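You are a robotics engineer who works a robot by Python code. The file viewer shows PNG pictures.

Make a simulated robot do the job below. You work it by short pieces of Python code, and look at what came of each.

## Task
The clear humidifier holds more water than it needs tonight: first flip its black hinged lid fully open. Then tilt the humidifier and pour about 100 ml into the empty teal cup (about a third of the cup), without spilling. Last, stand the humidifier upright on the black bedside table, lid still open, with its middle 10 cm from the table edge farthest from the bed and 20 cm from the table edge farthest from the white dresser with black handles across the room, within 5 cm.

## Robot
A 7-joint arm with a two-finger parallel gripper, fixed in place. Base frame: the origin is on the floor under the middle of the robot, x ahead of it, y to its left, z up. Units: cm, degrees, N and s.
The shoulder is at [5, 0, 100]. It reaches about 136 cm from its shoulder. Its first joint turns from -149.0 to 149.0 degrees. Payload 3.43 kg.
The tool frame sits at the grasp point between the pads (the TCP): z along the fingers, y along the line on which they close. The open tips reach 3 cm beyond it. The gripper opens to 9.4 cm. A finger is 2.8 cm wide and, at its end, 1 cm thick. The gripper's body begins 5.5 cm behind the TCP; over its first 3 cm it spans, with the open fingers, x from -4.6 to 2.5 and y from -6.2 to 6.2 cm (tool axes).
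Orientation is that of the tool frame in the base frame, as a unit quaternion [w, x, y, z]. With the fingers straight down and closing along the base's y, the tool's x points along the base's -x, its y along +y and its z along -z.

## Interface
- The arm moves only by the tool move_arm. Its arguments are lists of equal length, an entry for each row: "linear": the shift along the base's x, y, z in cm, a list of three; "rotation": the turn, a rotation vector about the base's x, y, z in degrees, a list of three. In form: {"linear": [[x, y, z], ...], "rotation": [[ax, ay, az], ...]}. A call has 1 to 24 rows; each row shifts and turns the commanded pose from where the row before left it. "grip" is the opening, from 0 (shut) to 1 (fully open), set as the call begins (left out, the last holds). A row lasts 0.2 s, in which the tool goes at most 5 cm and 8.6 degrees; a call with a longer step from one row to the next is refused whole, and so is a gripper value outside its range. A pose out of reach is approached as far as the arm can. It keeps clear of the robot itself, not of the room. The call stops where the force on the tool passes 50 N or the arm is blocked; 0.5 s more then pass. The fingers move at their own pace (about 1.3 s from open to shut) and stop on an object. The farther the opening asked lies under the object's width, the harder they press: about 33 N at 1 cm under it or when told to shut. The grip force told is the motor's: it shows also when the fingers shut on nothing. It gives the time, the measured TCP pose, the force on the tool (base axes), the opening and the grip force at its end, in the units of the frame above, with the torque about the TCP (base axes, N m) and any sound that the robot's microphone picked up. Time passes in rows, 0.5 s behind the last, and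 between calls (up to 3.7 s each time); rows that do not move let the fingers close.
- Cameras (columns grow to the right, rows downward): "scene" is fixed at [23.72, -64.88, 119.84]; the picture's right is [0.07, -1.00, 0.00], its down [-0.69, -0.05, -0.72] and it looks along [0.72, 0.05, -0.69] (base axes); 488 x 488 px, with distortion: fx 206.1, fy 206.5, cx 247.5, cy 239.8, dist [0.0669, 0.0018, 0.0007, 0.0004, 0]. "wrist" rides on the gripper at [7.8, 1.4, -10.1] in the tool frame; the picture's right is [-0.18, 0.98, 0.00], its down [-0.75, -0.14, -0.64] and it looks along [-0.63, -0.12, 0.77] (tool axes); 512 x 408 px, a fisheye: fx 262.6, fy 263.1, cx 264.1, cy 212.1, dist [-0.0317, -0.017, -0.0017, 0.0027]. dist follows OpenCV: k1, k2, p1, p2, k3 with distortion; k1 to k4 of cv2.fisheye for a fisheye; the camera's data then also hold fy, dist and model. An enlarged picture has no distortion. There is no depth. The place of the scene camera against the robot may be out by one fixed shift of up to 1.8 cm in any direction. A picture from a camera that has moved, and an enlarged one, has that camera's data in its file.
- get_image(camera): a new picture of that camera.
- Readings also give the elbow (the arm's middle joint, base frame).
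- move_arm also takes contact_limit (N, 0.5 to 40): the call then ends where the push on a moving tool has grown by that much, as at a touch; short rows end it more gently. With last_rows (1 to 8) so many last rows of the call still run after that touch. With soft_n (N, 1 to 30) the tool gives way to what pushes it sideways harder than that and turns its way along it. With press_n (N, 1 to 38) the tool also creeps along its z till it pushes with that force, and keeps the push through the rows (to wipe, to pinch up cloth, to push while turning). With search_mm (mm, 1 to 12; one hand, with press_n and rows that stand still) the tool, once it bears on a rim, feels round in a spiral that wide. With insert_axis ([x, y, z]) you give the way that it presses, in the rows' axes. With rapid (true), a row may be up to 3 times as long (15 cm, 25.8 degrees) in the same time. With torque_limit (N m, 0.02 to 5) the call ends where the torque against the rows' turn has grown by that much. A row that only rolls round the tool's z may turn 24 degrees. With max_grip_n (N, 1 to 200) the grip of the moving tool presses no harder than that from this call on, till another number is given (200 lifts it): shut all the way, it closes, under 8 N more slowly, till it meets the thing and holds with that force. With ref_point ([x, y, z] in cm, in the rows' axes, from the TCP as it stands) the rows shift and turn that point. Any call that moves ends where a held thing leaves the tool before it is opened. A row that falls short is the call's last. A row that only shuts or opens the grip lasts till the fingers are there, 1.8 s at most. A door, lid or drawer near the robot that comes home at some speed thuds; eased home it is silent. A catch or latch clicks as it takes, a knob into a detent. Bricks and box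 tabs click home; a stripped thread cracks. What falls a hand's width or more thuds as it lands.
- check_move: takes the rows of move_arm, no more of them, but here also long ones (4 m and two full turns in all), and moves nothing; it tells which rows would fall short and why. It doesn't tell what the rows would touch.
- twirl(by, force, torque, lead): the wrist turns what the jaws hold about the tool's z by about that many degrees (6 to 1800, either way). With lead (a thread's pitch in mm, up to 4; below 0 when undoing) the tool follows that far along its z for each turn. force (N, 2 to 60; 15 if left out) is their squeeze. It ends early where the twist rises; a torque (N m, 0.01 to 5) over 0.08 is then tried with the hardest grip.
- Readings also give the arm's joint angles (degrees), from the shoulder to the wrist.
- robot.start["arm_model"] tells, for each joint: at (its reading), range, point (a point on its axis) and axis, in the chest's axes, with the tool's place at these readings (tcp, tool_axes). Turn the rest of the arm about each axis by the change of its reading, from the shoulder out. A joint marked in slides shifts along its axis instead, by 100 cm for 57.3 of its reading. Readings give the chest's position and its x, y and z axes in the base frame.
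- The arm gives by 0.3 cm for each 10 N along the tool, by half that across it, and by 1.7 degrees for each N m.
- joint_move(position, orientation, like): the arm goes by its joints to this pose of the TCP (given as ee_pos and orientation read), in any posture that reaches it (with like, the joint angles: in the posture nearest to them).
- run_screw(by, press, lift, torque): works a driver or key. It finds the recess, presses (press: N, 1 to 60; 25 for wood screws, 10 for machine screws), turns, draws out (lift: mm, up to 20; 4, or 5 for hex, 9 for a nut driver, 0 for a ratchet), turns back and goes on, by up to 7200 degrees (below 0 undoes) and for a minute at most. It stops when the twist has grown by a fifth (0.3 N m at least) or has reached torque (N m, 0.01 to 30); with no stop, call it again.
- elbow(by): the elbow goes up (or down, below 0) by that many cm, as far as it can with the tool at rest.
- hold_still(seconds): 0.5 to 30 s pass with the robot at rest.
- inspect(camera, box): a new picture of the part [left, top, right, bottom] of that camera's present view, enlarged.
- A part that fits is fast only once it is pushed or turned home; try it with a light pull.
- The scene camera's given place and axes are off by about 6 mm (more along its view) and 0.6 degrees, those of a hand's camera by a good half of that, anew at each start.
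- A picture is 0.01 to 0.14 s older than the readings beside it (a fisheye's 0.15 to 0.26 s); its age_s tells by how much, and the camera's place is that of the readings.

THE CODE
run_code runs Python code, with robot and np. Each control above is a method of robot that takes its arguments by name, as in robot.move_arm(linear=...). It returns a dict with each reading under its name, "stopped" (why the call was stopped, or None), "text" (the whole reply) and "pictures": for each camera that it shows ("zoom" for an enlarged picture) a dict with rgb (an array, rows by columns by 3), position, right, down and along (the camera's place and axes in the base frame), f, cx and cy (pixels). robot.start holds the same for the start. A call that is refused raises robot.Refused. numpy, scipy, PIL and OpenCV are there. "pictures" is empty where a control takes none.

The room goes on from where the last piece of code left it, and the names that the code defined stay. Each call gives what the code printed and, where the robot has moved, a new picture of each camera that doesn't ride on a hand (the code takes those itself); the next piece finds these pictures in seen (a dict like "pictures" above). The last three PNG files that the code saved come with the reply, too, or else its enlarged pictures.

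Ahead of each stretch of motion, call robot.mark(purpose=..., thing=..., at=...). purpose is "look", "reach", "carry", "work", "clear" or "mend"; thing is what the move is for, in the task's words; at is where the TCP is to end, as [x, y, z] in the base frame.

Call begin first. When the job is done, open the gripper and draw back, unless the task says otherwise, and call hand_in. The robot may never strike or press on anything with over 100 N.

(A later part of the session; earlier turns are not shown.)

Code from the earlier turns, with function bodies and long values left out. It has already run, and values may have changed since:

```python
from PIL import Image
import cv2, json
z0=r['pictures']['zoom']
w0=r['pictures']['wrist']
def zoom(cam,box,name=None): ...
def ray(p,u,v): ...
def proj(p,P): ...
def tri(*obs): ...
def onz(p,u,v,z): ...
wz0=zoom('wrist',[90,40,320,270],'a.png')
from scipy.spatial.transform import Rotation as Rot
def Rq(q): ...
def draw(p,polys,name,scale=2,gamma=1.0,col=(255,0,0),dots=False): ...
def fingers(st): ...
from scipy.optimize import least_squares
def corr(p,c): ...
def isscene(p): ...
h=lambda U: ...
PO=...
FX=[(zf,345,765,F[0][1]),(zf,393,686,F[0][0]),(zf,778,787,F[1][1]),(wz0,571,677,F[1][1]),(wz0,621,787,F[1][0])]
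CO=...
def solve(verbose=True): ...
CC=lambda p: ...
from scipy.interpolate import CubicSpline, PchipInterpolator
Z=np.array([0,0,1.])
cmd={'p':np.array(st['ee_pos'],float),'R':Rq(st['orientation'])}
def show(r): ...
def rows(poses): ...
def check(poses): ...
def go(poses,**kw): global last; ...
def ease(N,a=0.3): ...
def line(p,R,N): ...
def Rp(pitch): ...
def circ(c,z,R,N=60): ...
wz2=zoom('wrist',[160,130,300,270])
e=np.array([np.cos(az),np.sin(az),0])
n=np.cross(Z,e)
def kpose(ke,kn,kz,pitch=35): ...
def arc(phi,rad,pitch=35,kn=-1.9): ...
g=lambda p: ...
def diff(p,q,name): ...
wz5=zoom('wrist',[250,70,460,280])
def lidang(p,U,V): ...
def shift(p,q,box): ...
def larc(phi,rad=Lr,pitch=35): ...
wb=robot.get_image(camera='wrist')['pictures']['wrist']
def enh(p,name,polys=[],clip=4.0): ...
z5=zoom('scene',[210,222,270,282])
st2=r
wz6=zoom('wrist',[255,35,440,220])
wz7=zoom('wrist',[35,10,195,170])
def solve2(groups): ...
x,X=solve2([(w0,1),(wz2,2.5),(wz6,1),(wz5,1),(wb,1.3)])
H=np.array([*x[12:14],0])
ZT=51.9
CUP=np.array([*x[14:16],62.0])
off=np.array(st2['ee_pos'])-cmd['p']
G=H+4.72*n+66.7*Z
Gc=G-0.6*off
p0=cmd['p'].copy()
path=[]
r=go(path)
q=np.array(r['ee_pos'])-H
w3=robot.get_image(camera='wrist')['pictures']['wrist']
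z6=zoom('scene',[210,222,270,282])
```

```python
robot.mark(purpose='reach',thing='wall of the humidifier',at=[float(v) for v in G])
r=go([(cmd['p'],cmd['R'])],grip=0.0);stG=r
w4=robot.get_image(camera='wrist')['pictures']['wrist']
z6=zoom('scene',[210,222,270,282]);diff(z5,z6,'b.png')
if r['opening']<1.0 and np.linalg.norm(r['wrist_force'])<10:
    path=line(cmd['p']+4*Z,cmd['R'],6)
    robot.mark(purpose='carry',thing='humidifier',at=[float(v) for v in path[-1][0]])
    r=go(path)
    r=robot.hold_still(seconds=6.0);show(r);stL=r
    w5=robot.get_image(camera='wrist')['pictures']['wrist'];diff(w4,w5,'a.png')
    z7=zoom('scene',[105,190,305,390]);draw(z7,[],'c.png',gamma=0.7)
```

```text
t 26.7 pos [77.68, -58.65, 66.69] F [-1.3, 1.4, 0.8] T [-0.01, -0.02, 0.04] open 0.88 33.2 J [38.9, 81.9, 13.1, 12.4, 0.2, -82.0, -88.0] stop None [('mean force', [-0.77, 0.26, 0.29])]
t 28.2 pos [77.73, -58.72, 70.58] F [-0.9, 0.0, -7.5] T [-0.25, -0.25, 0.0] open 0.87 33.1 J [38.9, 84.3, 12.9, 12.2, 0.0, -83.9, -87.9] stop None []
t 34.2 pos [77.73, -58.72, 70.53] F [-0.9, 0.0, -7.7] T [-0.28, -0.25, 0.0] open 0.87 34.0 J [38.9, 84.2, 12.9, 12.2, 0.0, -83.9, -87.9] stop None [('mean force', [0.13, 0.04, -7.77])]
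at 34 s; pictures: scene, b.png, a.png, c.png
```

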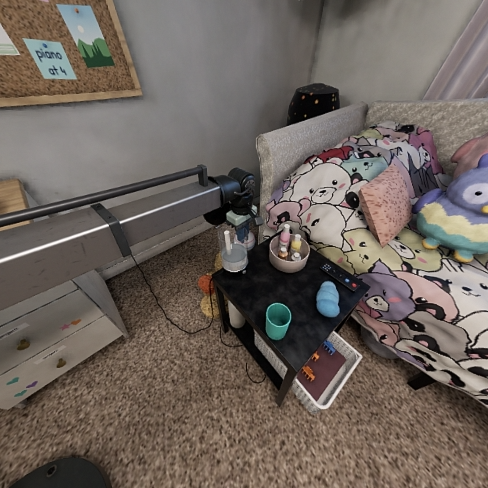

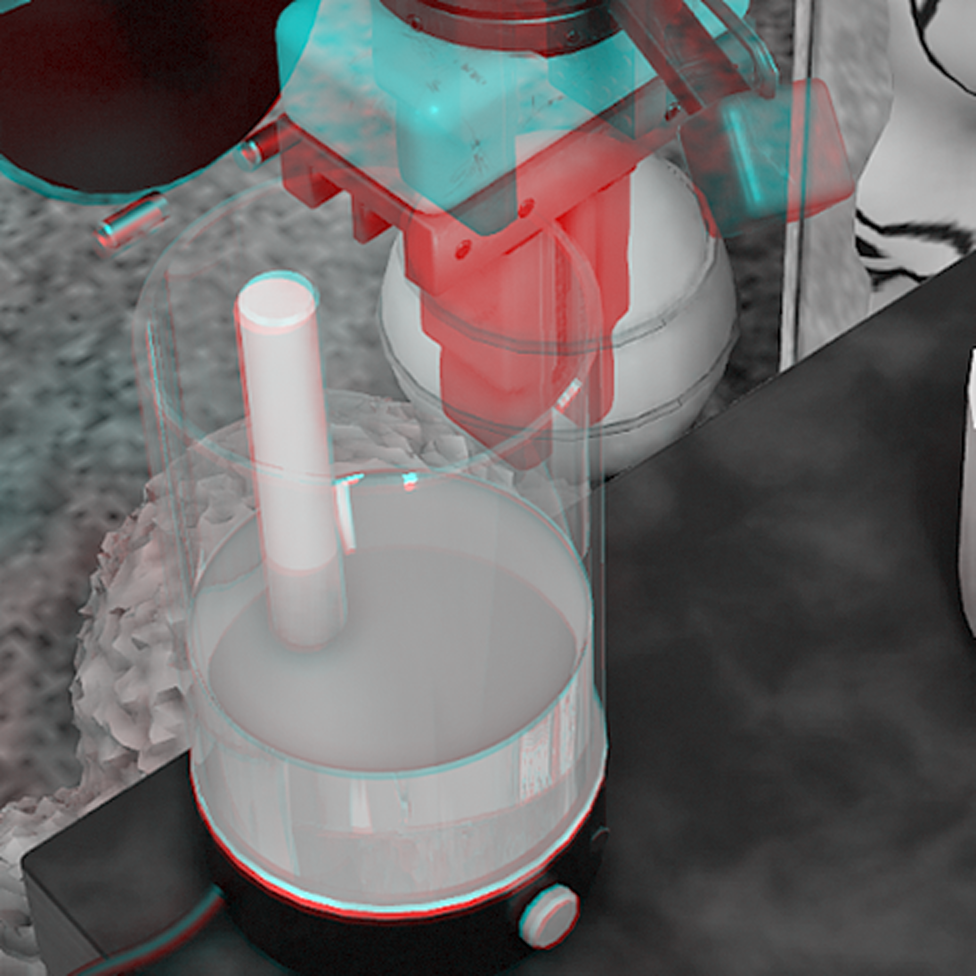

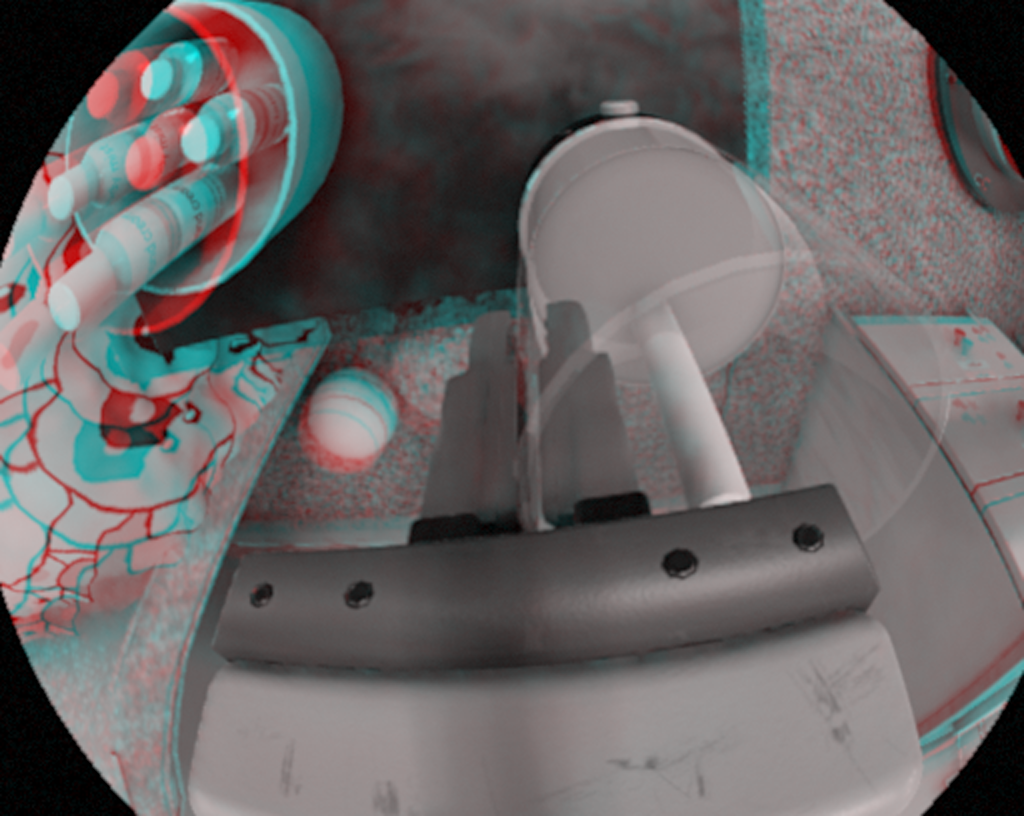

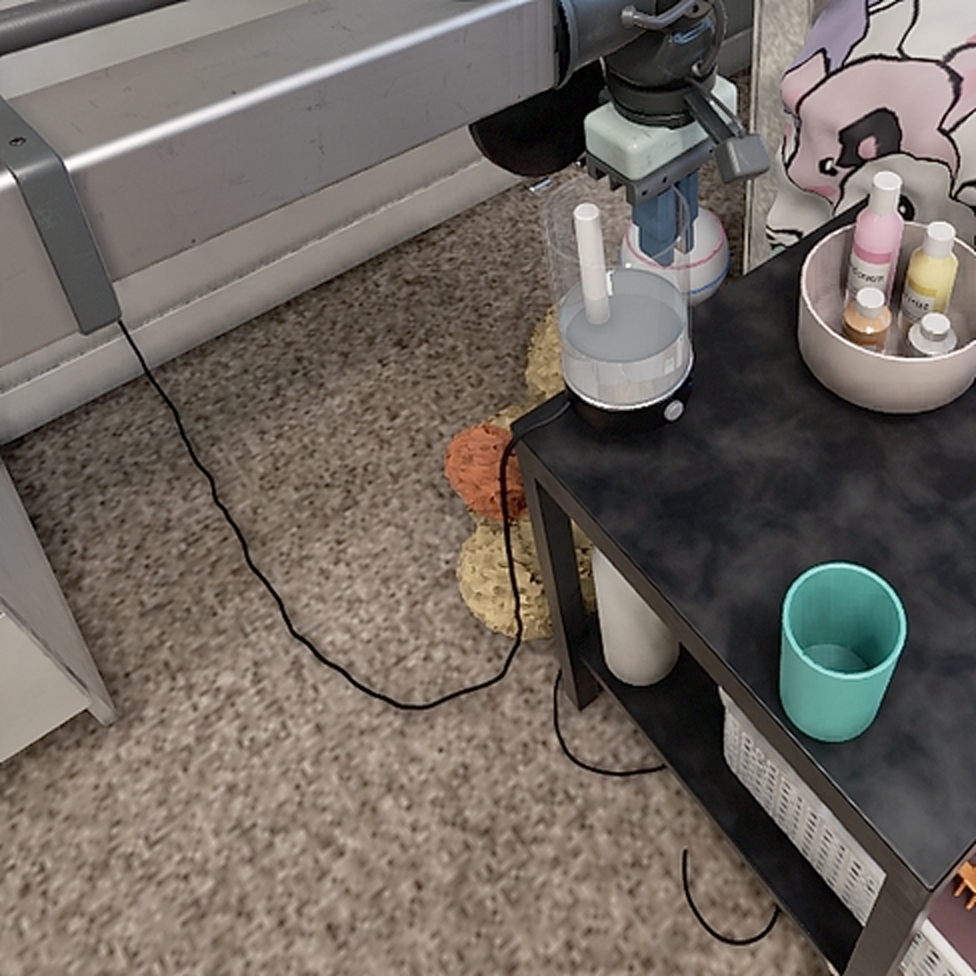

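```python
r=robot.hold_still(seconds=8.0);show(r);stL2=r
wz8=zoom('wrist',[245,35,415,205]);enh(wz8,'a.png',[],2.0)
wz9=zoom('wrist',[250,70,490,310]);enh(wz9,'b.png',[],2.0)
z8=zoom('scene',[205,210,273,278]);enh(z8,'c.png',[],2.0)
def Vol(th,r=4.66,Hh=14.2,drop=0):
    xs=np.linspace(-r,r,2001);w=2*np.sqrt(np.maximum(r*r-xs*xs,0));t=np.radians(th)
    hh=np.clip(Hh-drop/np.cos(t)-(r-xs)*np.tan(t),0,None);return float((w*hh).sum()*(xs[1]-xs[0]))
print('V0',np.pi*4.66**2*4.55)
for th in range(60,80,1): print(th,round(Vol(th)),round(Vol(th,drop=0.0,Hh=14.46)))
```

```text
t 42.2 pos [77.73, -58.72, 70.53] F [-0.2, 0.3, -8.2] T [-0.3, -0.28, 0.02] open 0.87 33.2 J [38.9, 84.2, 12.9, 12.2, 0.0, -83.9, -87.9] stop None [('mean force', [-0.01, 0.1, -7.74])]
V0 310.40814089874004
60 422 438
61 402 418
62 383 399
63 364 379
64 345 359
65 326 340
66 307 320
67 289 301
68 271 283
69 254 264
70 236 247
71 219 229
72 203 212
73 187 195
74 171 178
75 156 162
76 141 147
77 126 132
78 112 117
79 99 103
at 42 s; pictures: scene, a.png, b.png, c.png
```

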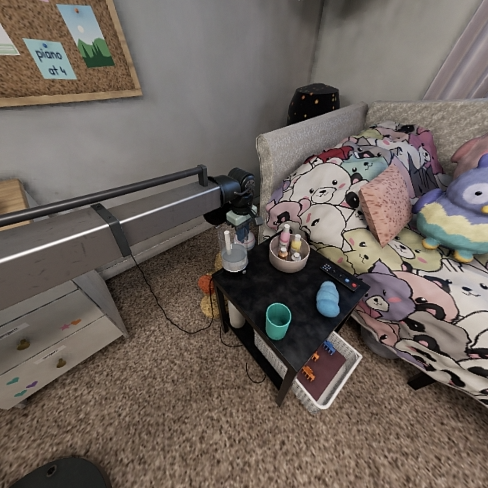

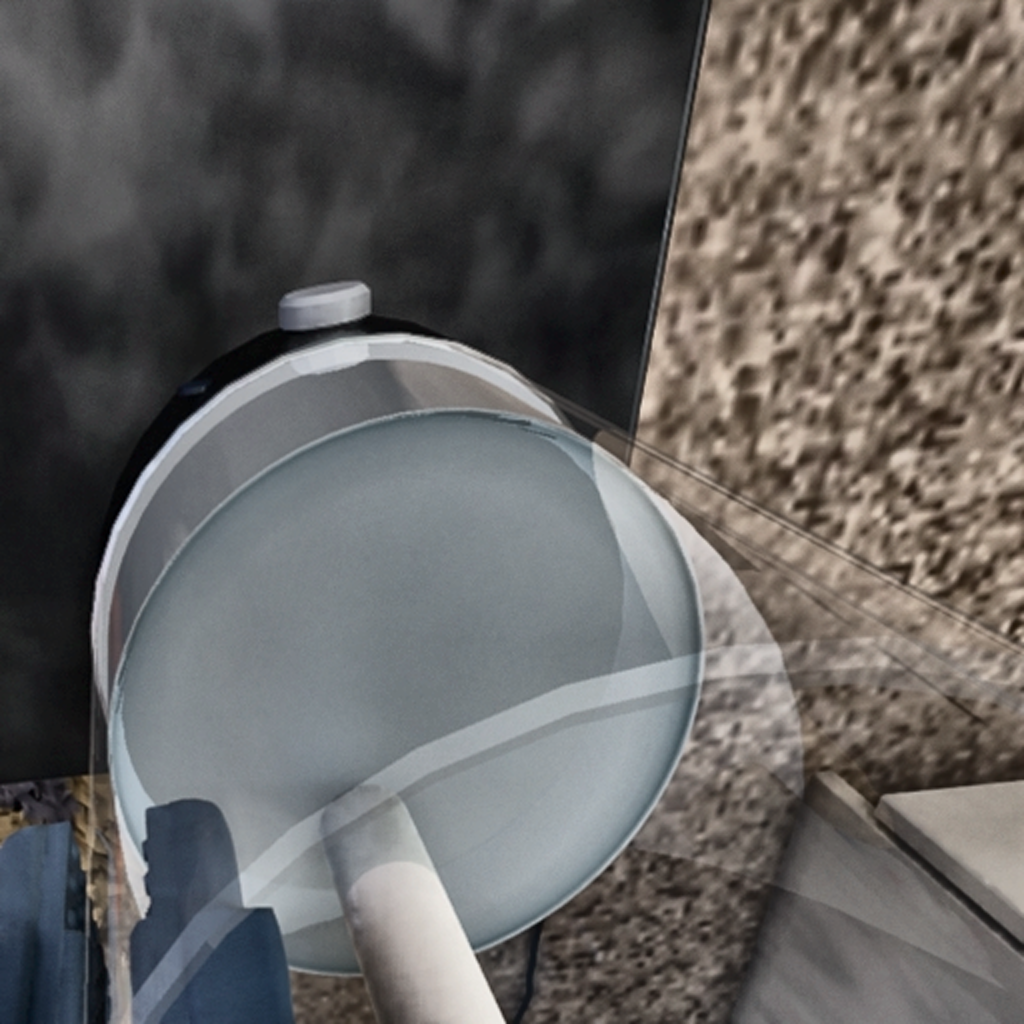

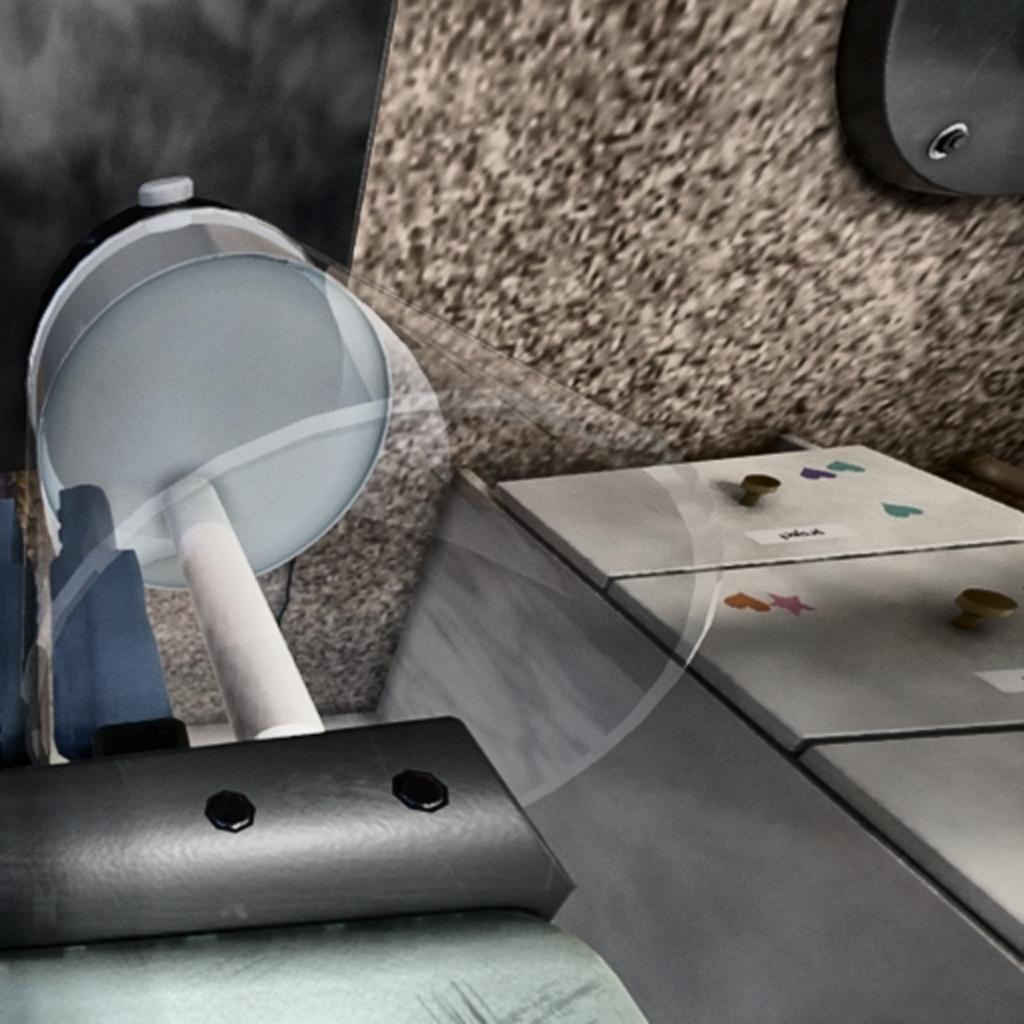

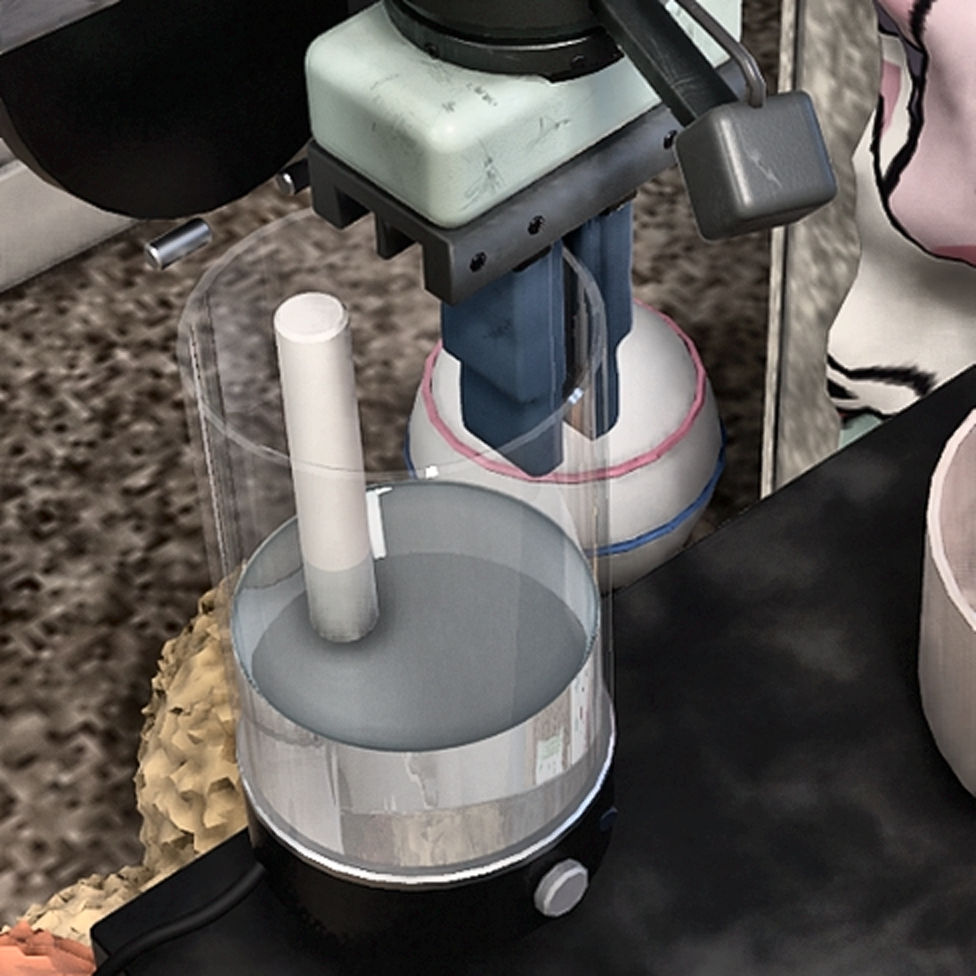

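```python
def onplane(p,uv,c,a):
    o,d=ray(CC(p),*h(uv));return o+d*((c-o)@a)/(d@a)
def fitv(rim,ring,water,c0,a0):
    u=np.cross(a0,[1,0.3,0.1]);u/=np.linalg.norm(u);v=np.cross(a0,u)
    def un(x):
        a=a0+x[3]*u+x[4]*v;return x[:3],a/np.linalg.norm(a)
    def res(x):
        c,a=un(x);r=[]
        for obs,dz,R in((rim,0,4.95),(ring,14.46,5.04)):
            for p,L in obs:
                for uv in L: r.append(np.linalg.norm(onplane(p,uv,c-dz*a,a)-(c-dz*a))-R)
        for p,L in water:
            for uv in L:
                Q=onz(CC(p),*h(uv),x[5])-c;r.append(np.linalg.norm(Q-a*(Q@a))-4.65)
        return np.array(r)
    s=least_squares(res,[*c0,0,0,c0[2]-9.6*a0[2]],loss='soft_l1',f_scale=0.1);c,a=un(s.x)
    print('rms',np.sqrt(np.mean(s.fun**2)));return c,a,s.x[5]
rim=[(wz8,[(135,995),(240,878),(410,752),(570,685),(700,655),(850,637)]),(wz9,[(724,555),(712,620),(660,705),(600,758),(530,803)]),
     (z8,[(178,330),(215,265),(280,222),(200,405),(260,455),(430,477),(520,448),(582,402),(606,325)])]
ring=[(wz8,[(90,630),(110,530),(165,440),(250,372),(370,333),(470,349)]),(z8,[(240,780),(285,843),(350,878),(420,886),(500,872),(570,830),(610,770)])]
water=[(wz8,[(450,409),(330,437),(220,505),(140,610),(111,730),(330,974),(500,942),(600,870),(680,755),(704,650),(680,545),(600,448)]),
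       (z8,[(430,482),(280,528),(231,625),(280,713),(400,752),(520,722),(598,615),(550,522)])]
c,a,zw=fitv(rim,ring,water,H+73.6*Z,Z);print(c,a,zw,'depth below rim',(c[2]-zw)/a[2])
RL=Rq(stL2['orientation']);cT=RL.inv().apply(c-stL2['ee_pos']);aT=RL.inv().apply(a);print('in tool',cT,np.degrees(aT[:2]))
print('cmd err',np.array(stL2['ee_pos'])-cmd['p'],np.degrees((cmd['R'].inv()*RL).as_rotvec()))
AM=robot.start['arm_model']
def fk(q):
    p=np.array(AM['tcp'],float);R=np.array(AM['tool_axes'],float).T
    for i in range(6,-1,-1):
        dq=q[i]-AM['at'][i];ax=np.array(AM['axis'][i]);o=np.array(AM['point'][i])
        if AM['slides'][i]: p=p+ax*dq*100/57.3
        else: M=Rot.from_rotvec(ax*np.radians(dq)).as_matrix();p=o+M@(p-o);R=M@R
    return p+100*Z,Rot.from_matrix(R)
def ik(p,R,q0):
    f=lambda q:np.r_[fk(q)[0]-p,np.degrees((fk(q)[1]*R.inv()).as_rotvec()),0.1*(q[2]-q[3]-0.8)]
    return least_squares(f,q0).x
yv=np.array([0,1.,0]);yv-=aT*(yv@aT);lipT=cT+4.9*yv/np.linalg.norm(yv);print('lip',lipT)
def Rpour(azd,th):
    d=np.array([np.cos(np.radians(azd)),np.sin(np.radians(azd)),0]);xx=np.cross(d,Z);t=np.radians(th)
    z=d*np.sin(t)-Z*np.cos(t);return Rot.from_matrix(np.stack([xx,np.cross(z,xx),z],1)),d
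for azd in(-41,-25,-10,0,10):
    for th in(30,60,73):
        R,d=Rpour(azd,th);p=CUP+d+2.5*Z-R.apply(lipT);print(azd,th,p,ik(p,R,np.array([55,80,8,7,45,-60,-120.])))
B=np.array([onz(CC(z0),*h(uv),59.5) for uv in[(391,250),(600,262),(495,324),(430,195),(560,200),(420,300),(570,305)]]);print(B)
print([onz(CC(z0),*h(uv),55) for uv in[(700,425),(700,610),(632,530),(747,500)]])
```

```text
rms 0.03203029569925142
[ 74.42 -55.66  73.57] [-0.    0.01  1.  ] 63.964460310556966 depth below rim 9.60090686518936
in tool [-0.15  4.48 -3.07] [-0.29 -0.21]
cmd err [-0.17 -0.04 -0.04] [ 0.41 -0.07 -0.13]
lip [-0.15  9.38 -3.08]
-41 30 [ 61.04 -78.4   66.52] [  55.99   79.44   11.33   10.53    9.62  -50.69 -109.18]
-41 60 [ 59.3  -76.89  71.08] [  57.83   76.27    8.91    8.11   40.95  -22.49 -137.31]
-41 73 [ 58.04 -75.8   72.57] [  58.6    73.77    8.19    7.39   84.89  -16.88 -179.96]
-25 30 [ 62.69 -75.94  66.52] [  55.86   79.44   11.32   10.52   18.37  -54.5  -128.27]
-25 60 [ 60.6  -74.96  71.08] [  59.46   76.46    9.22    8.42   56.95  -35.78 -160.21]
-25 73 [ 59.09 -74.26  72.57] [  60.95   74.09    8.63    7.83   83.01  -34.45 -183.5 ]
-10 30 [ 63.56 -73.29  66.52] [  55.76   79.43   11.3    10.5    24.47  -59.87 -144.5 ]
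-10 60 [ 61.29 -72.89  71.08] [  60.69   76.72    9.67    8.87   61.72  -49.55 -171.74]
-10 73 [ 59.65 -72.6   72.57] [  62.66   74.54    9.26    8.46   80.52  -50.44 -186.26]
0 30 [ 63.75 -71.44  66.52] [  55.7    79.42   11.28   10.48   27.32  -64.15 -154.46]
0 60 [ 61.44 -71.44  71.08] [  61.29   76.93   10.03    9.23   62.65  -58.78 -177.45]
0 73 [ 59.77 -71.44  72.57] [  63.48   74.88    9.77    8.97   78.72  -60.76 -188.14]
10 30 [ 63.61 -69.59  66.52] [  55.64   79.41   11.26   10.46   29.25  -68.78 -163.86]
10 60 [ 61.34 -69.99  71.08] [  61.71   77.15   10.43    9.63   62.56  -67.9  -182.46]
10 73 [ 59.7  -70.28  72.57] [  64.02   75.24   10.33    9.53   76.81  -70.79 -190.12]
[[ 82.44 -69.02  59.5 ]
 [ 82.29 -84.87  59.5 ]
 [ 75.56 -76.47  59.5 ]
 [ 88.86 -72.19  59.5 ]
 [ 89.01 -82.62  59.5 ]
 [ 77.47 -71.13  59.5 ]
 [ 77.77 -82.08  59.5 ]]
[array([ 71.03, -91.25,  55.  ]), array([ 57.05, -88.41,  55.  ]), array([ 62.31, -85.09,  55.  ]), array([ 65.12, -93.15,  55.  ])]
at 42 s; pictures: none, as the robot has not moved
```

```python
zt=zoom('scene',[303,275,353,325]);draw(zt,[],'a.png',gamma=0.9)
def outline(p,seed):
    hsv=cv2.cvtColor(p['rgb'],cv2.COLOR_RGB2HSV);m=((hsv[...,0]>92)&(hsv[...,0]<112)&(hsv[...,1]>60)&(hsv[...,2]>65)).astype(np.uint8)
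    m=cv2.morphologyEx(m,cv2.MORPH_OPEN,np.ones((3,3)));k,lab=cv2.connectedComponents(m);return (lab==lab[seed[1],seed[0]])
m1=outline(z0,(345,260));m2=outline(wz0,(170,320))
gx,gy,gz=np.meshgrid(np.arange(52,78,.25),np.arange(-98,-82,.25),np.arange(48,68,.25),indexing='ij');Q=np.stack([gx,gy,gz],-1).reshape(-1,3)
ok=np.ones(len(Q),bool)
for p,m in((z0,m1),(wz0,m2)):
    uv=np.round(proj(CC(p),Q)).astype(int).clip(0,m.shape[0]-1);ok&=m[uv[:,1],uv[:,0]]
print(Q[ok].mean(0),Q[ok].min(0),Q[ok].max(0))
cen=lambda m:np.argwhere(m).mean(0)[::-1]
print(tri((CC(z0),*cen(m1)),(CC(wz0),*cen(m2))))
for xx in(59,61,63,65,68): s=ok&(abs(Q[:,0]-xx)<.1);print(xx,Q[s].mean(0),Q[s].min(0),Q[s].max(0))
Image.fromarray(wz0['rgb'][265:375,115:225]).resize((880,880),Image.BICUBIC).save('b.png')
for azd in(-45,-50,-56,-60,-64,-70):
    for th in(60,66,70,72,74):
        R,d=Rpour(azd,th);p=CUP+d+3*Z-R.apply(lipT);print(azd,th,ik(p,R,np.array([55,80,8,7,45*np.sign(azd+56),-60,-90-40*np.sign(azd+56.)])),'base low',p+R.apply(lipT-17.8*aT))
```

```text
[ 63.16 -88.93  56.1 ] [ 55.   -96.25  48.  ] [ 74.25 -82.25  67.75]
(array([ 62.39, -88.56,  56.81]), [0.27826662852761375, 0.2782666285276089])
59 [ 59.   -86.84  59.07] [ 59.   -91.75  51.25] [ 59.   -82.75  67.75]
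61 [ 61.   -88.09  57.34] [ 61.   -93.25  48.  ] [ 61.   -83.75  67.75]
63 [ 63.   -89.04  55.82] [ 63.  -94.5  48. ] [ 63.   -84.75  65.  ]
65 [ 65.   -89.82  54.54] [ 65.   -94.75  48.  ] [ 65.   -85.75  62.75]
68 [ 68.   -91.31  53.06] [ 68.   -95.75  48.  ] [ 68.   -87.5   59.25]
-45 60 [  57.38   76.59    8.83    8.03   32.61  -20.15 -127.25] base low [ 64.6  -82.95  56.04]
-45 66 [  57.65   75.51    8.45    7.65   49.54  -15.25 -143.73] base low [ 65.21 -83.55  57.7 ]
-45 70 [  57.83   74.71    8.23    7.43   67.08  -13.09 -160.98] base low [ 65.54 -83.88  58.85]
-45 72 [  57.91   74.29    8.13    7.33   77.68  -12.57 -171.43] base low [ 65.68 -84.02  59.44]
-45 74 [  58.     73.86    8.03    7.23   88.86  -12.49 -182.46] base low [ 65.81 -84.15  60.03]
-50 60 [  56.81   76.57    8.79    7.99   19.72  -17.72 -112.26] base low [ 63.54 -83.91  56.04]
-50 66 [  56.96   75.47    8.4     7.6    33.66  -11.52 -125.96] base low [ 64.09 -84.56  57.7 ]
-50 70 [  57.06   74.67    8.18    7.38   54.2    -8.18 -146.34] base low [ 64.39 -84.92  58.85]
-50 72 [  57.1    74.25    8.07    7.27   70.7    -7.16 -162.76] base low [ 64.53 -85.07  59.44]
-50 74 [  57.15   73.81    7.98    7.18   90.57   -6.87 -182.54] base low [ 64.64 -85.21  60.03]
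-56 60 [ 56.12  76.55   8.77   7.97   0.35 -16.55 -90.39] base low [ 62.17 -84.93  56.04]
-56 66 [ 56.12  75.46   8.38   7.58   0.65  -9.45 -90.69] base low [ 62.65 -85.64  57.7 ]
-56 70 [ 56.12  74.65   8.15   7.35   1.37  -4.65 -91.4 ] base low [ 62.91 -86.03  58.85]
-56 72 [ 56.12  74.22   8.05   7.25   2.91  -2.22 -92.94] base low [ 63.02 -86.19  59.44]
-56 74 [ 56.13  73.79   7.95   7.15 -28.28   0.25 -61.76] base low [ 63.13 -86.35  60.03]
-60 60 [ 55.66  76.56   8.77   7.97 -12.96 -17.03 -75.41] base low [ 61.2  -85.53  56.04]
-60 66 [ 55.56  75.46   8.38   7.58 -23.23 -10.34 -65.29] base low [ 61.62 -86.27  57.7 ]
-60 70 [ 55.5   74.65   8.16   7.36 -42.07  -6.33 -46.56] base low [ 61.86 -86.67  58.85]
-60 72 [ 55.47  74.23   8.05   7.25 -62.22  -4.87 -26.46] base low [ 61.96 -86.85  59.44]
-60 74 [ 55.44  73.8    7.96   7.16 -92.14  -4.39   3.4 ] base low [ 62.05 -87.01  60.03]
-64 60 [ 55.19  76.57   8.79   7.99 -24.77 -18.45 -61.92] base low [ 60.18 -86.06  56.04]
-64 66 [ 55.    75.47   8.4    7.6  -40.51 -12.71 -46.5 ] base low [ 60.56 -86.83  57.7 ]
-64 70 [ 54.88  74.67   8.18   7.38 -60.46  -9.87 -26.76] base low [ 60.76 -87.25  58.85]
-64 72 [ 54.81  74.25   8.08   7.28 -74.39  -9.07 -12.94] base low [ 60.85 -87.43  59.44]
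-64 74 [ 54.75  73.82   7.98   7.18 -89.95  -8.89   2.52] base low [ 60.93 -87.6   60.03]
-70 60 [ 54.51  76.6    8.84   8.04 -38.3  -21.91 -45.87] base low [ 58.6  -86.72  56.04]
-70 66 [ 54.17  75.52   8.47   7.67 -55.09 -17.69 -29.64] base low [ 58.89 -87.52  57.7 ]
-70 70 [ 53.96  74.72   8.25   7.45 -70.53 -15.99 -14.57] base low [ 59.05 -87.97  58.85]
-70 72 [ 53.85  74.31   8.15   7.35 -79.25 -15.62  -6.04] base low [ 59.12 -88.16  59.44]
-70 74 [ 53.74  73.88   8.06   7.26 -88.23 -15.62   2.75] base low [ 59.19 -88.33  60.03]
at 42 s; pictures: a.png, b.png
```

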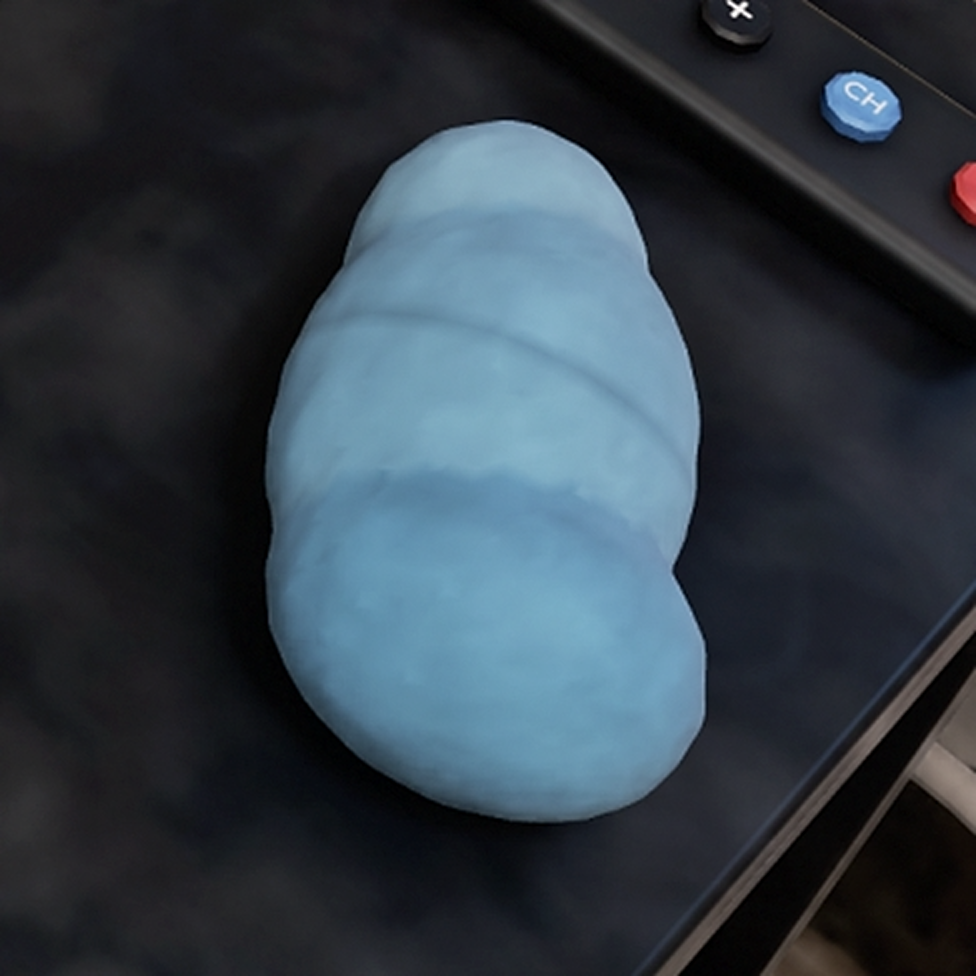

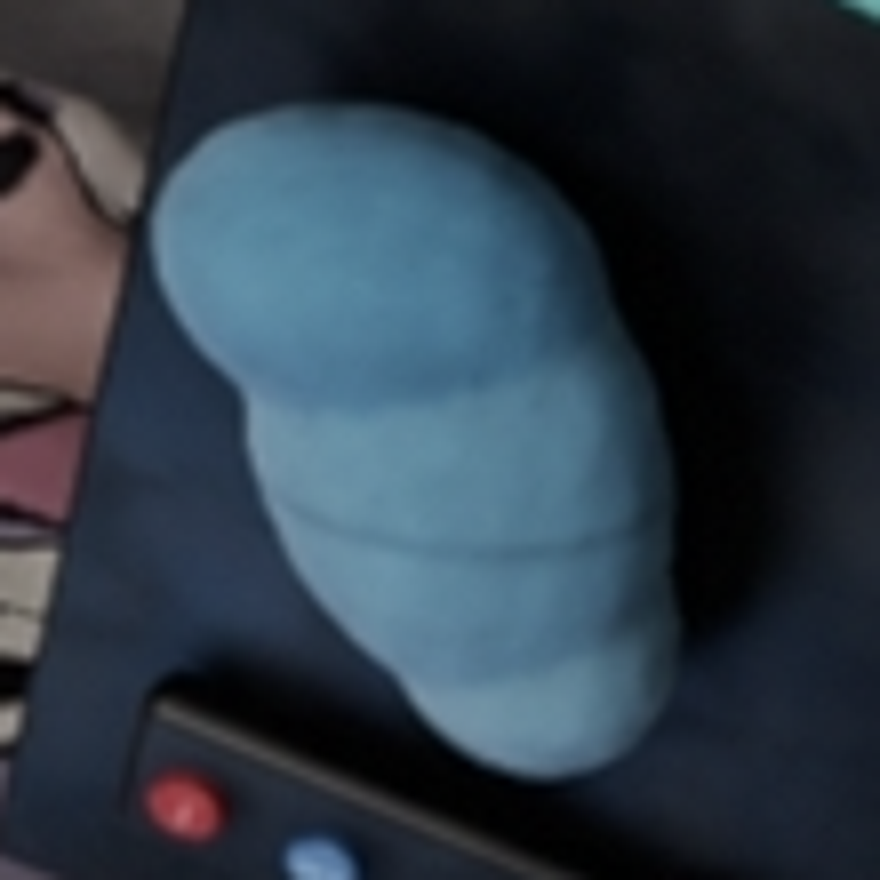

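```python
AZD=-125
mT=cT-9*aT
def mpose(M,azd,th):
    R,d=Rpour(azd,th);return (np.array(M,float)-R.apply(mT),R)
def lpose(th,back=0.9,up=3.0):
    R,d=Rpour(AZD,th);return (CUP+back*d+up*Z-R.apply(lipT),R)
tt=np.linspace(0,2*np.pi,36,endpoint=False)
VP=np.array([cT+[5.05*np.cos(t),5.05*np.sin(t),0]-s*aT for t in tt for s in np.linspace(0,17.8,19)])
u_=np.array([np.cos(np.radians(108)),0,-np.sin(np.radians(108))])
LP=np.array([cT+[-5.4,0,-0.45]+u_*(5.6+rr*np.cos(t))+[0,rr*np.sin(t),0] for t in tt for rr in(3,6)])
GP=np.array([[a_,b_,c_] for a_ in np.linspace(-4.6,2.5,5) for b_ in np.linspace(-6.2,6.2,7) for c_ in(-5.5,-8,-11,-15,-20)]+[[a_,b_,c_] for a_ in(6,10) for b_ in(-1,4) for c_ in(-8,-13)])
def clear(poses,q0,step=1):
    q=np.array(q0,float)
    for i,(p,R) in enumerate(poses):
        q=ik(p,R,q)
        if i%step and i!=len(poses)-1: continue
        W=R.apply(np.r_[VP,LP,GP])+p
        dc=np.hypot(np.maximum(np.linalg.norm(W[:,:2]-CUP[:2],axis=1)-3.6,0),np.maximum(W[:,2]-62,0)).min()
        ds=min(np.linalg.norm(W-s,axis=1).min() for s in([59,-88.3,56],[63,-89,56],[67,-90,56]))-4.2
        db=np.hypot(np.maximum(np.linalg.norm(W[:,:2]-[83.4,-77],axis=1)-8,0),np.maximum(W[:,2]-68,0)).min()
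        print(i,'cup %.1f toy %.1f bowl %.1f table %.1f'%(dc,ds,db,W[:,2].min()-ZT),np.round(q))
def spline(Wp,N,a=0.25):
    Wp=np.array(Wp,float);ds=np.linalg.norm(np.diff(Wp,axis=0)*[1,1,1,.3,.55],axis=1);s=np.r_[0,np.cumsum(ds)];s/=s[-1]
    f=CubicSpline(s,Wp[:,:3],bc_type='natural');g_=PchipInterpolator(s,Wp[:,3:])
    return [mpose(f(u),*g_(min(u,1))) for u in ease(N,a)]
M0=cmd['p']+cmd['R'].apply(mT);pe,Re=lpose(59,0.9,3.6);M5=pe+Re.apply(mT);print(M0,M5)
path=spline([[*M0,-41.1,0],[60,-56,65.6,-63,0],[47,-61.5,66,-90,3],[42,-71.5,66.3,-114,20],[43.8,-78.3,66.3,-124,42],[*M5,AZD,59]],24,0.3)
clear(path,stL2['joint angles']);check(path)
```

```text
[ 74.57 -55.63  64.64] [ 46.66 -80.4   65.13]
0 cup 17.7 toy 25.9 bowl 9.3 table 4.0 [ 39.  84.  13.  12.   0. -84. -87.]
1 cup 17.0 toy 25.7 bowl 9.5 table 4.0 [ 39.  84.  13.  12.   0. -84. -87.]
2 cup 16.0 toy 25.4 bowl 9.8 table 4.1 [ 40.  84.  12.  12.   0. -84. -85.]
3 cup 14.6 toy 25.0 bowl 10.5 table 4.3 [ 41.  84.  12.  11.   0. -84. -84.]
4 cup 12.9 toy 24.6 bowl 11.7 table 4.4 [ 42.  84.  11.  11.   0. -84. -81.]
5 cup 10.9 toy 24.0 bowl 13.0 table 4.6 [ 44.  84.  11.  10.   0. -84. -78.]
6 cup 8.8 toy 23.3 bowl 14.4 table 4.8 [ 46.  84.  10.   9.   0. -84. -75.]
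7 cup 6.6 toy 22.5 bowl 16.5 table 5.0 [ 48.  84.   9.   9.  -0. -84. -71.]
8 cup 4.8 toy 21.8 bowl 19.5 table 5.1 [ 51.  84.   9.   8.  -0. -83. -66.]
9 cup 3.5 toy 20.9 bowl 22.8 table 5.1 [ 54.  84.   8.   8.  -1. -83. -62.]
10 cup 2.6 toy 19.9 bowl 26.0 table 5.0 [ 57.  84.   8.   7.  -2. -82. -57.]
11 cup 2.0 toy 18.5 bowl 27.5 table 4.9 [ 59.  84.   8.   7.  -3. -80. -52.]
12 cup 2.1 toy 16.8 bowl 28.4 table 4.7 [ 60.  84.   8.   7.  -7. -77. -45.]
13 cup 2.6 toy 15.2 bowl 28.2 table 4.5 [ 60.  84.   8.   7. -12. -75. -38.]
14 cup 3.2 toy 13.7 bowl 26.5 table 4.4 [ 60.  84.   8.   8. -18. -73. -31.]
15 cup 3.8 toy 12.4 bowl 24.3 table 4.4 [ 59.  84.   9.   8. -25. -71. -24.]
16 cup 4.1 toy 11.4 bowl 21.8 table 4.4 [ 57.  83.   9.   8. -33. -70. -17.]
17 cup 4.0 toy 10.5 bowl 19.3 table 4.5 [ 55.  82.  10.   9. -40. -70. -12.]
18 cup 3.5 toy 9.7 bowl 17.4 table 4.4 [ 54.  81.  10.   9. -46. -70.  -7.]
19 cup 2.9 toy 8.9 bowl 15.7 table 4.4 [ 53.  80.  10.   9. -52. -70.  -4.]
20 cup 2.3 toy 8.3 bowl 14.4 table 4.3 [ 52.  79.  10.   9. -56. -70.  -1.]
21 cup 1.9 toy 7.9 bowl 13.5 table 4.3 [ 51.  79.  10.  10. -59. -70.   1.]
22 cup 1.6 toy 7.6 bowl 13.0 table 4.3 [ 51.  78.  10.  10. -60. -71.   2.]
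23 cup 1.5 toy 7.5 bowl 12.9 table 4.3 [ 50.  78.  10.  10. -61. -71.   3.]
rows 24 max step 4.501949516792104 8.422572291161103
every row is in reach
at 42 s; pictures: scene
```

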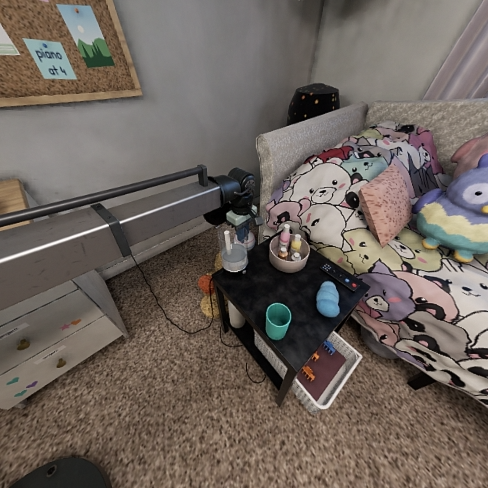

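```python
path=spline([[*M0,-41.1,0],[59.5,-55,65.6,-63,0],[46,-60.5,66,-90,2],[41,-70.5,66.3,-113,13],[42.3,-78.5,66.4,AZD,30]],24,0.3)
clear(path,stL2['joint angles'],2);L,A=rows(path);print(np.linalg.norm(L,axis=1).max(),np.linalg.norm(A,axis=1).max())
robot.mark(purpose='carry',thing='humidifier to the teal cup',at=[float(v) for v in path[-1][0]])
r=go(path)
w6=robot.get_image(camera='wrist')['pictures']['wrist'];diff(w5,w6,'a.png')
z9=zoom('scene',[170,230,390,450]);draw(z9,[],'b.png',gamma=0.7)
```

```text
0 cup 17.7 toy 25.9 bowl 9.3 table 4.0 [ 39.  84.  13.  12.   0. -84. -88.]
2 cup 16.4 toy 25.7 bowl 9.8 table 4.1 [ 40.  84.  13.  12.   0. -84. -86.]
4 cup 14.0 toy 25.2 bowl 11.3 table 4.4 [ 41.  84.  12.  11.   0. -84. -82.]
6 cup 10.8 toy 24.5 bowl 14.0 table 4.7 [ 44.  84.  10.  10.   0. -84. -77.]
8 cup 7.7 toy 23.7 bowl 17.4 table 5.0 [ 48.  84.   9.   8.  -0. -84. -71.]
10 cup 5.4 toy 22.7 bowl 22.3 table 5.1 [ 53.  84.   8.   7.  -0. -83. -64.]
12 cup 4.0 toy 21.1 bowl 27.5 table 5.1 [ 58.  84.   8.   7.  -1. -82. -57.]
14 cup 3.3 toy 18.3 bowl 29.6 table 4.9 [ 61.  84.   8.   7.  -5. -79. -47.]
16 cup 3.9 toy 15.3 bowl 28.5 table 4.7 [ 62.  85.   9.   8. -11. -76. -37.]
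18 cup 4.5 toy 13.1 bowl 25.6 table 4.4 [ 61.  84.   9.   8. -18. -74. -28.]
20 cup 5.0 toy 11.8 bowl 23.3 table 4.3 [ 60.  84.  10.   9. -25. -73. -22.]
22 cup 5.3 toy 11.2 bowl 22.1 table 4.3 [ 59.  84.  10.   9. -28. -73. -19.]
23 cup 5.3 toy 11.2 bowl 21.9 table 4.3 [ 59.  84.  10.   9. -29. -73. -18.]
3.7336586989901455 6.77156176438244
t 47.3 pos [41.61, -79.14, 73.85] F [0.3, 1.1, -7.0] T [0.24, 0.08, 0.08] open 0.87 32.4 J [59.2, 83.9, 9.8, 9.2, -28.2, -72.9, -18.5] stop None []
at 48 s; pictures: scene, a.png, b.png
```

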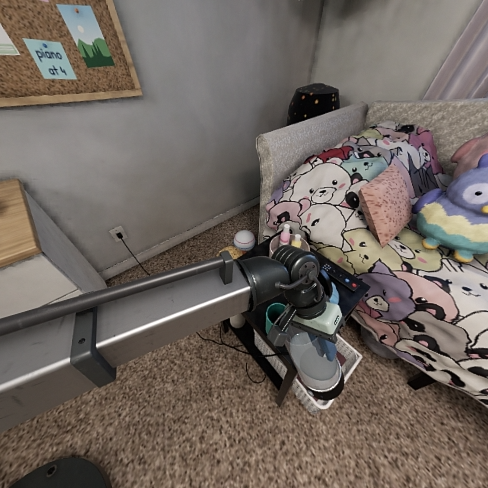

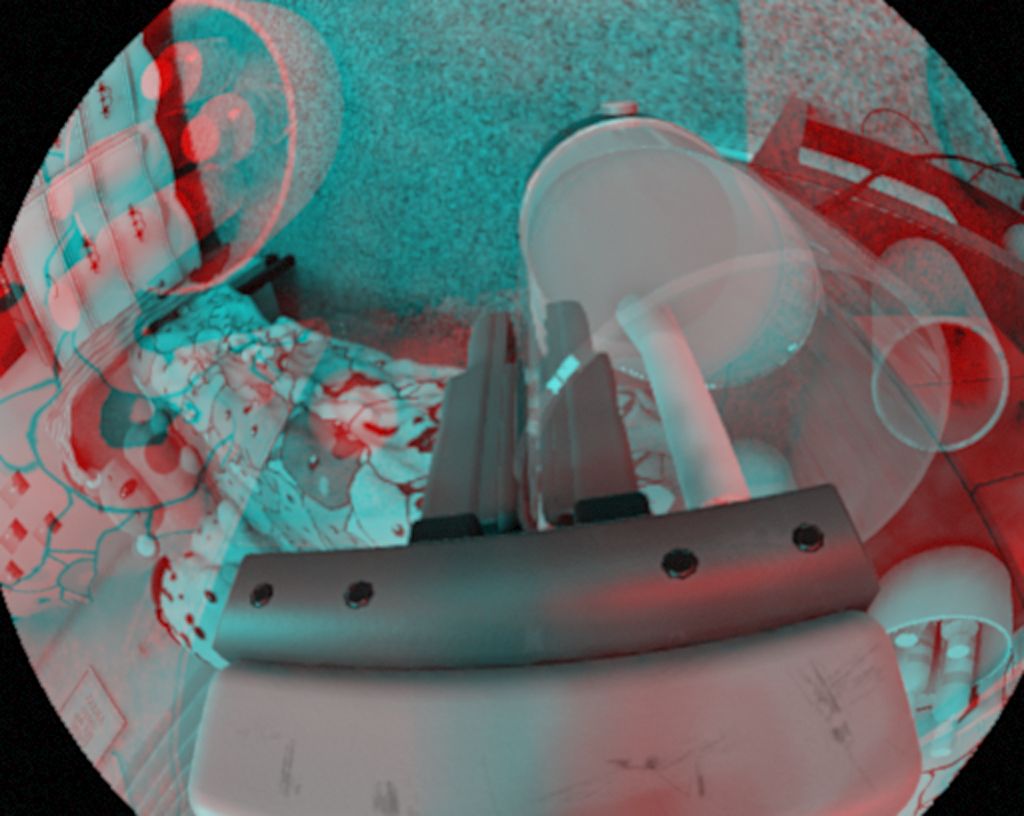

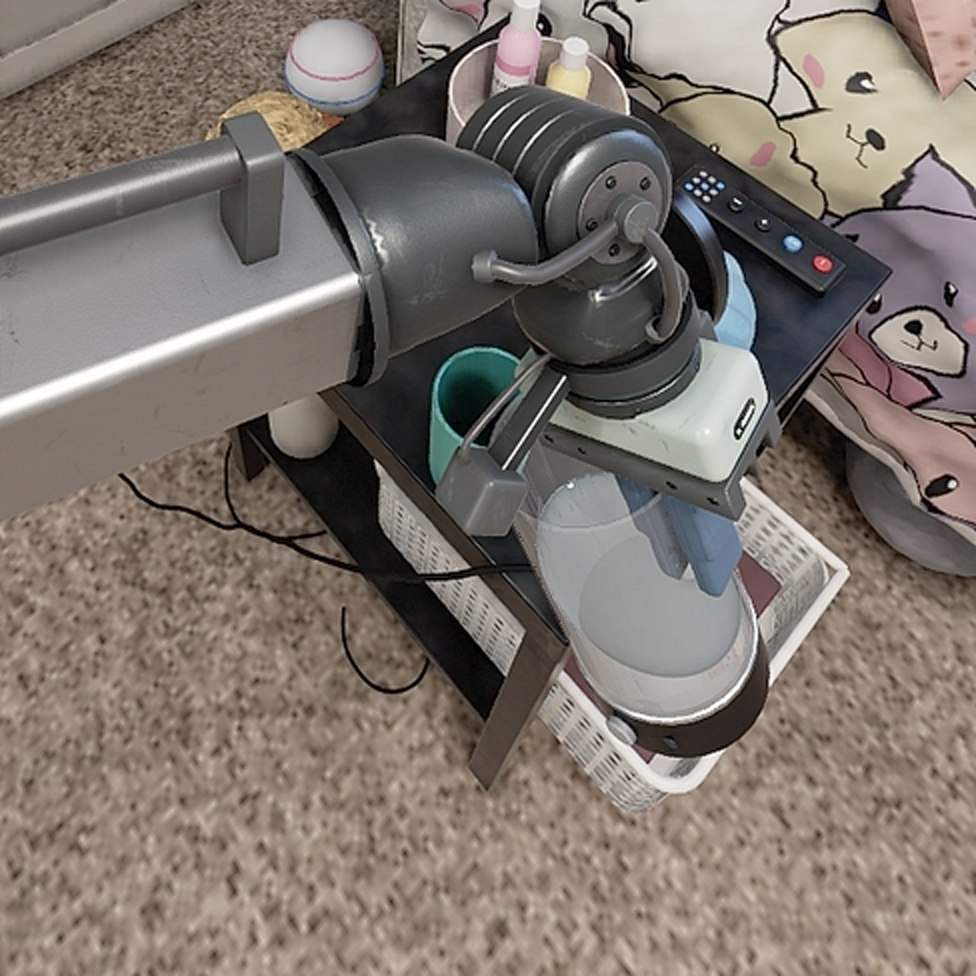

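```python
w6=robot.get_image(camera='wrist')['pictures']['wrist']
draw(CC(w6),[circ(CUP,62,3.58),circ(CUP,51.9,3.24),[X['B']]],'a.png',gamma=0.7,dots=True)
wz10=zoom('wrist',[405,110,512,235]);draw(CC(wz10),[circ(CUP,62,3.58),circ(CUP,51.9,3.24)],'b.png',gamma=0.7,dots=True)
wd=zoom('wrist',[0,20,150,170]);draw(wd,[],'c.png',scale=1,gamma=0.8)
print(onz(CC(w6),*h((180,200)),5),onz(CC(w6),*h((165,80)),5))
```

```text
[ -69.11 -232.44    5.  ] [ -95.17 -189.48    5.  ]
at 50 s; pictures: a.png, b.png, c.png
```

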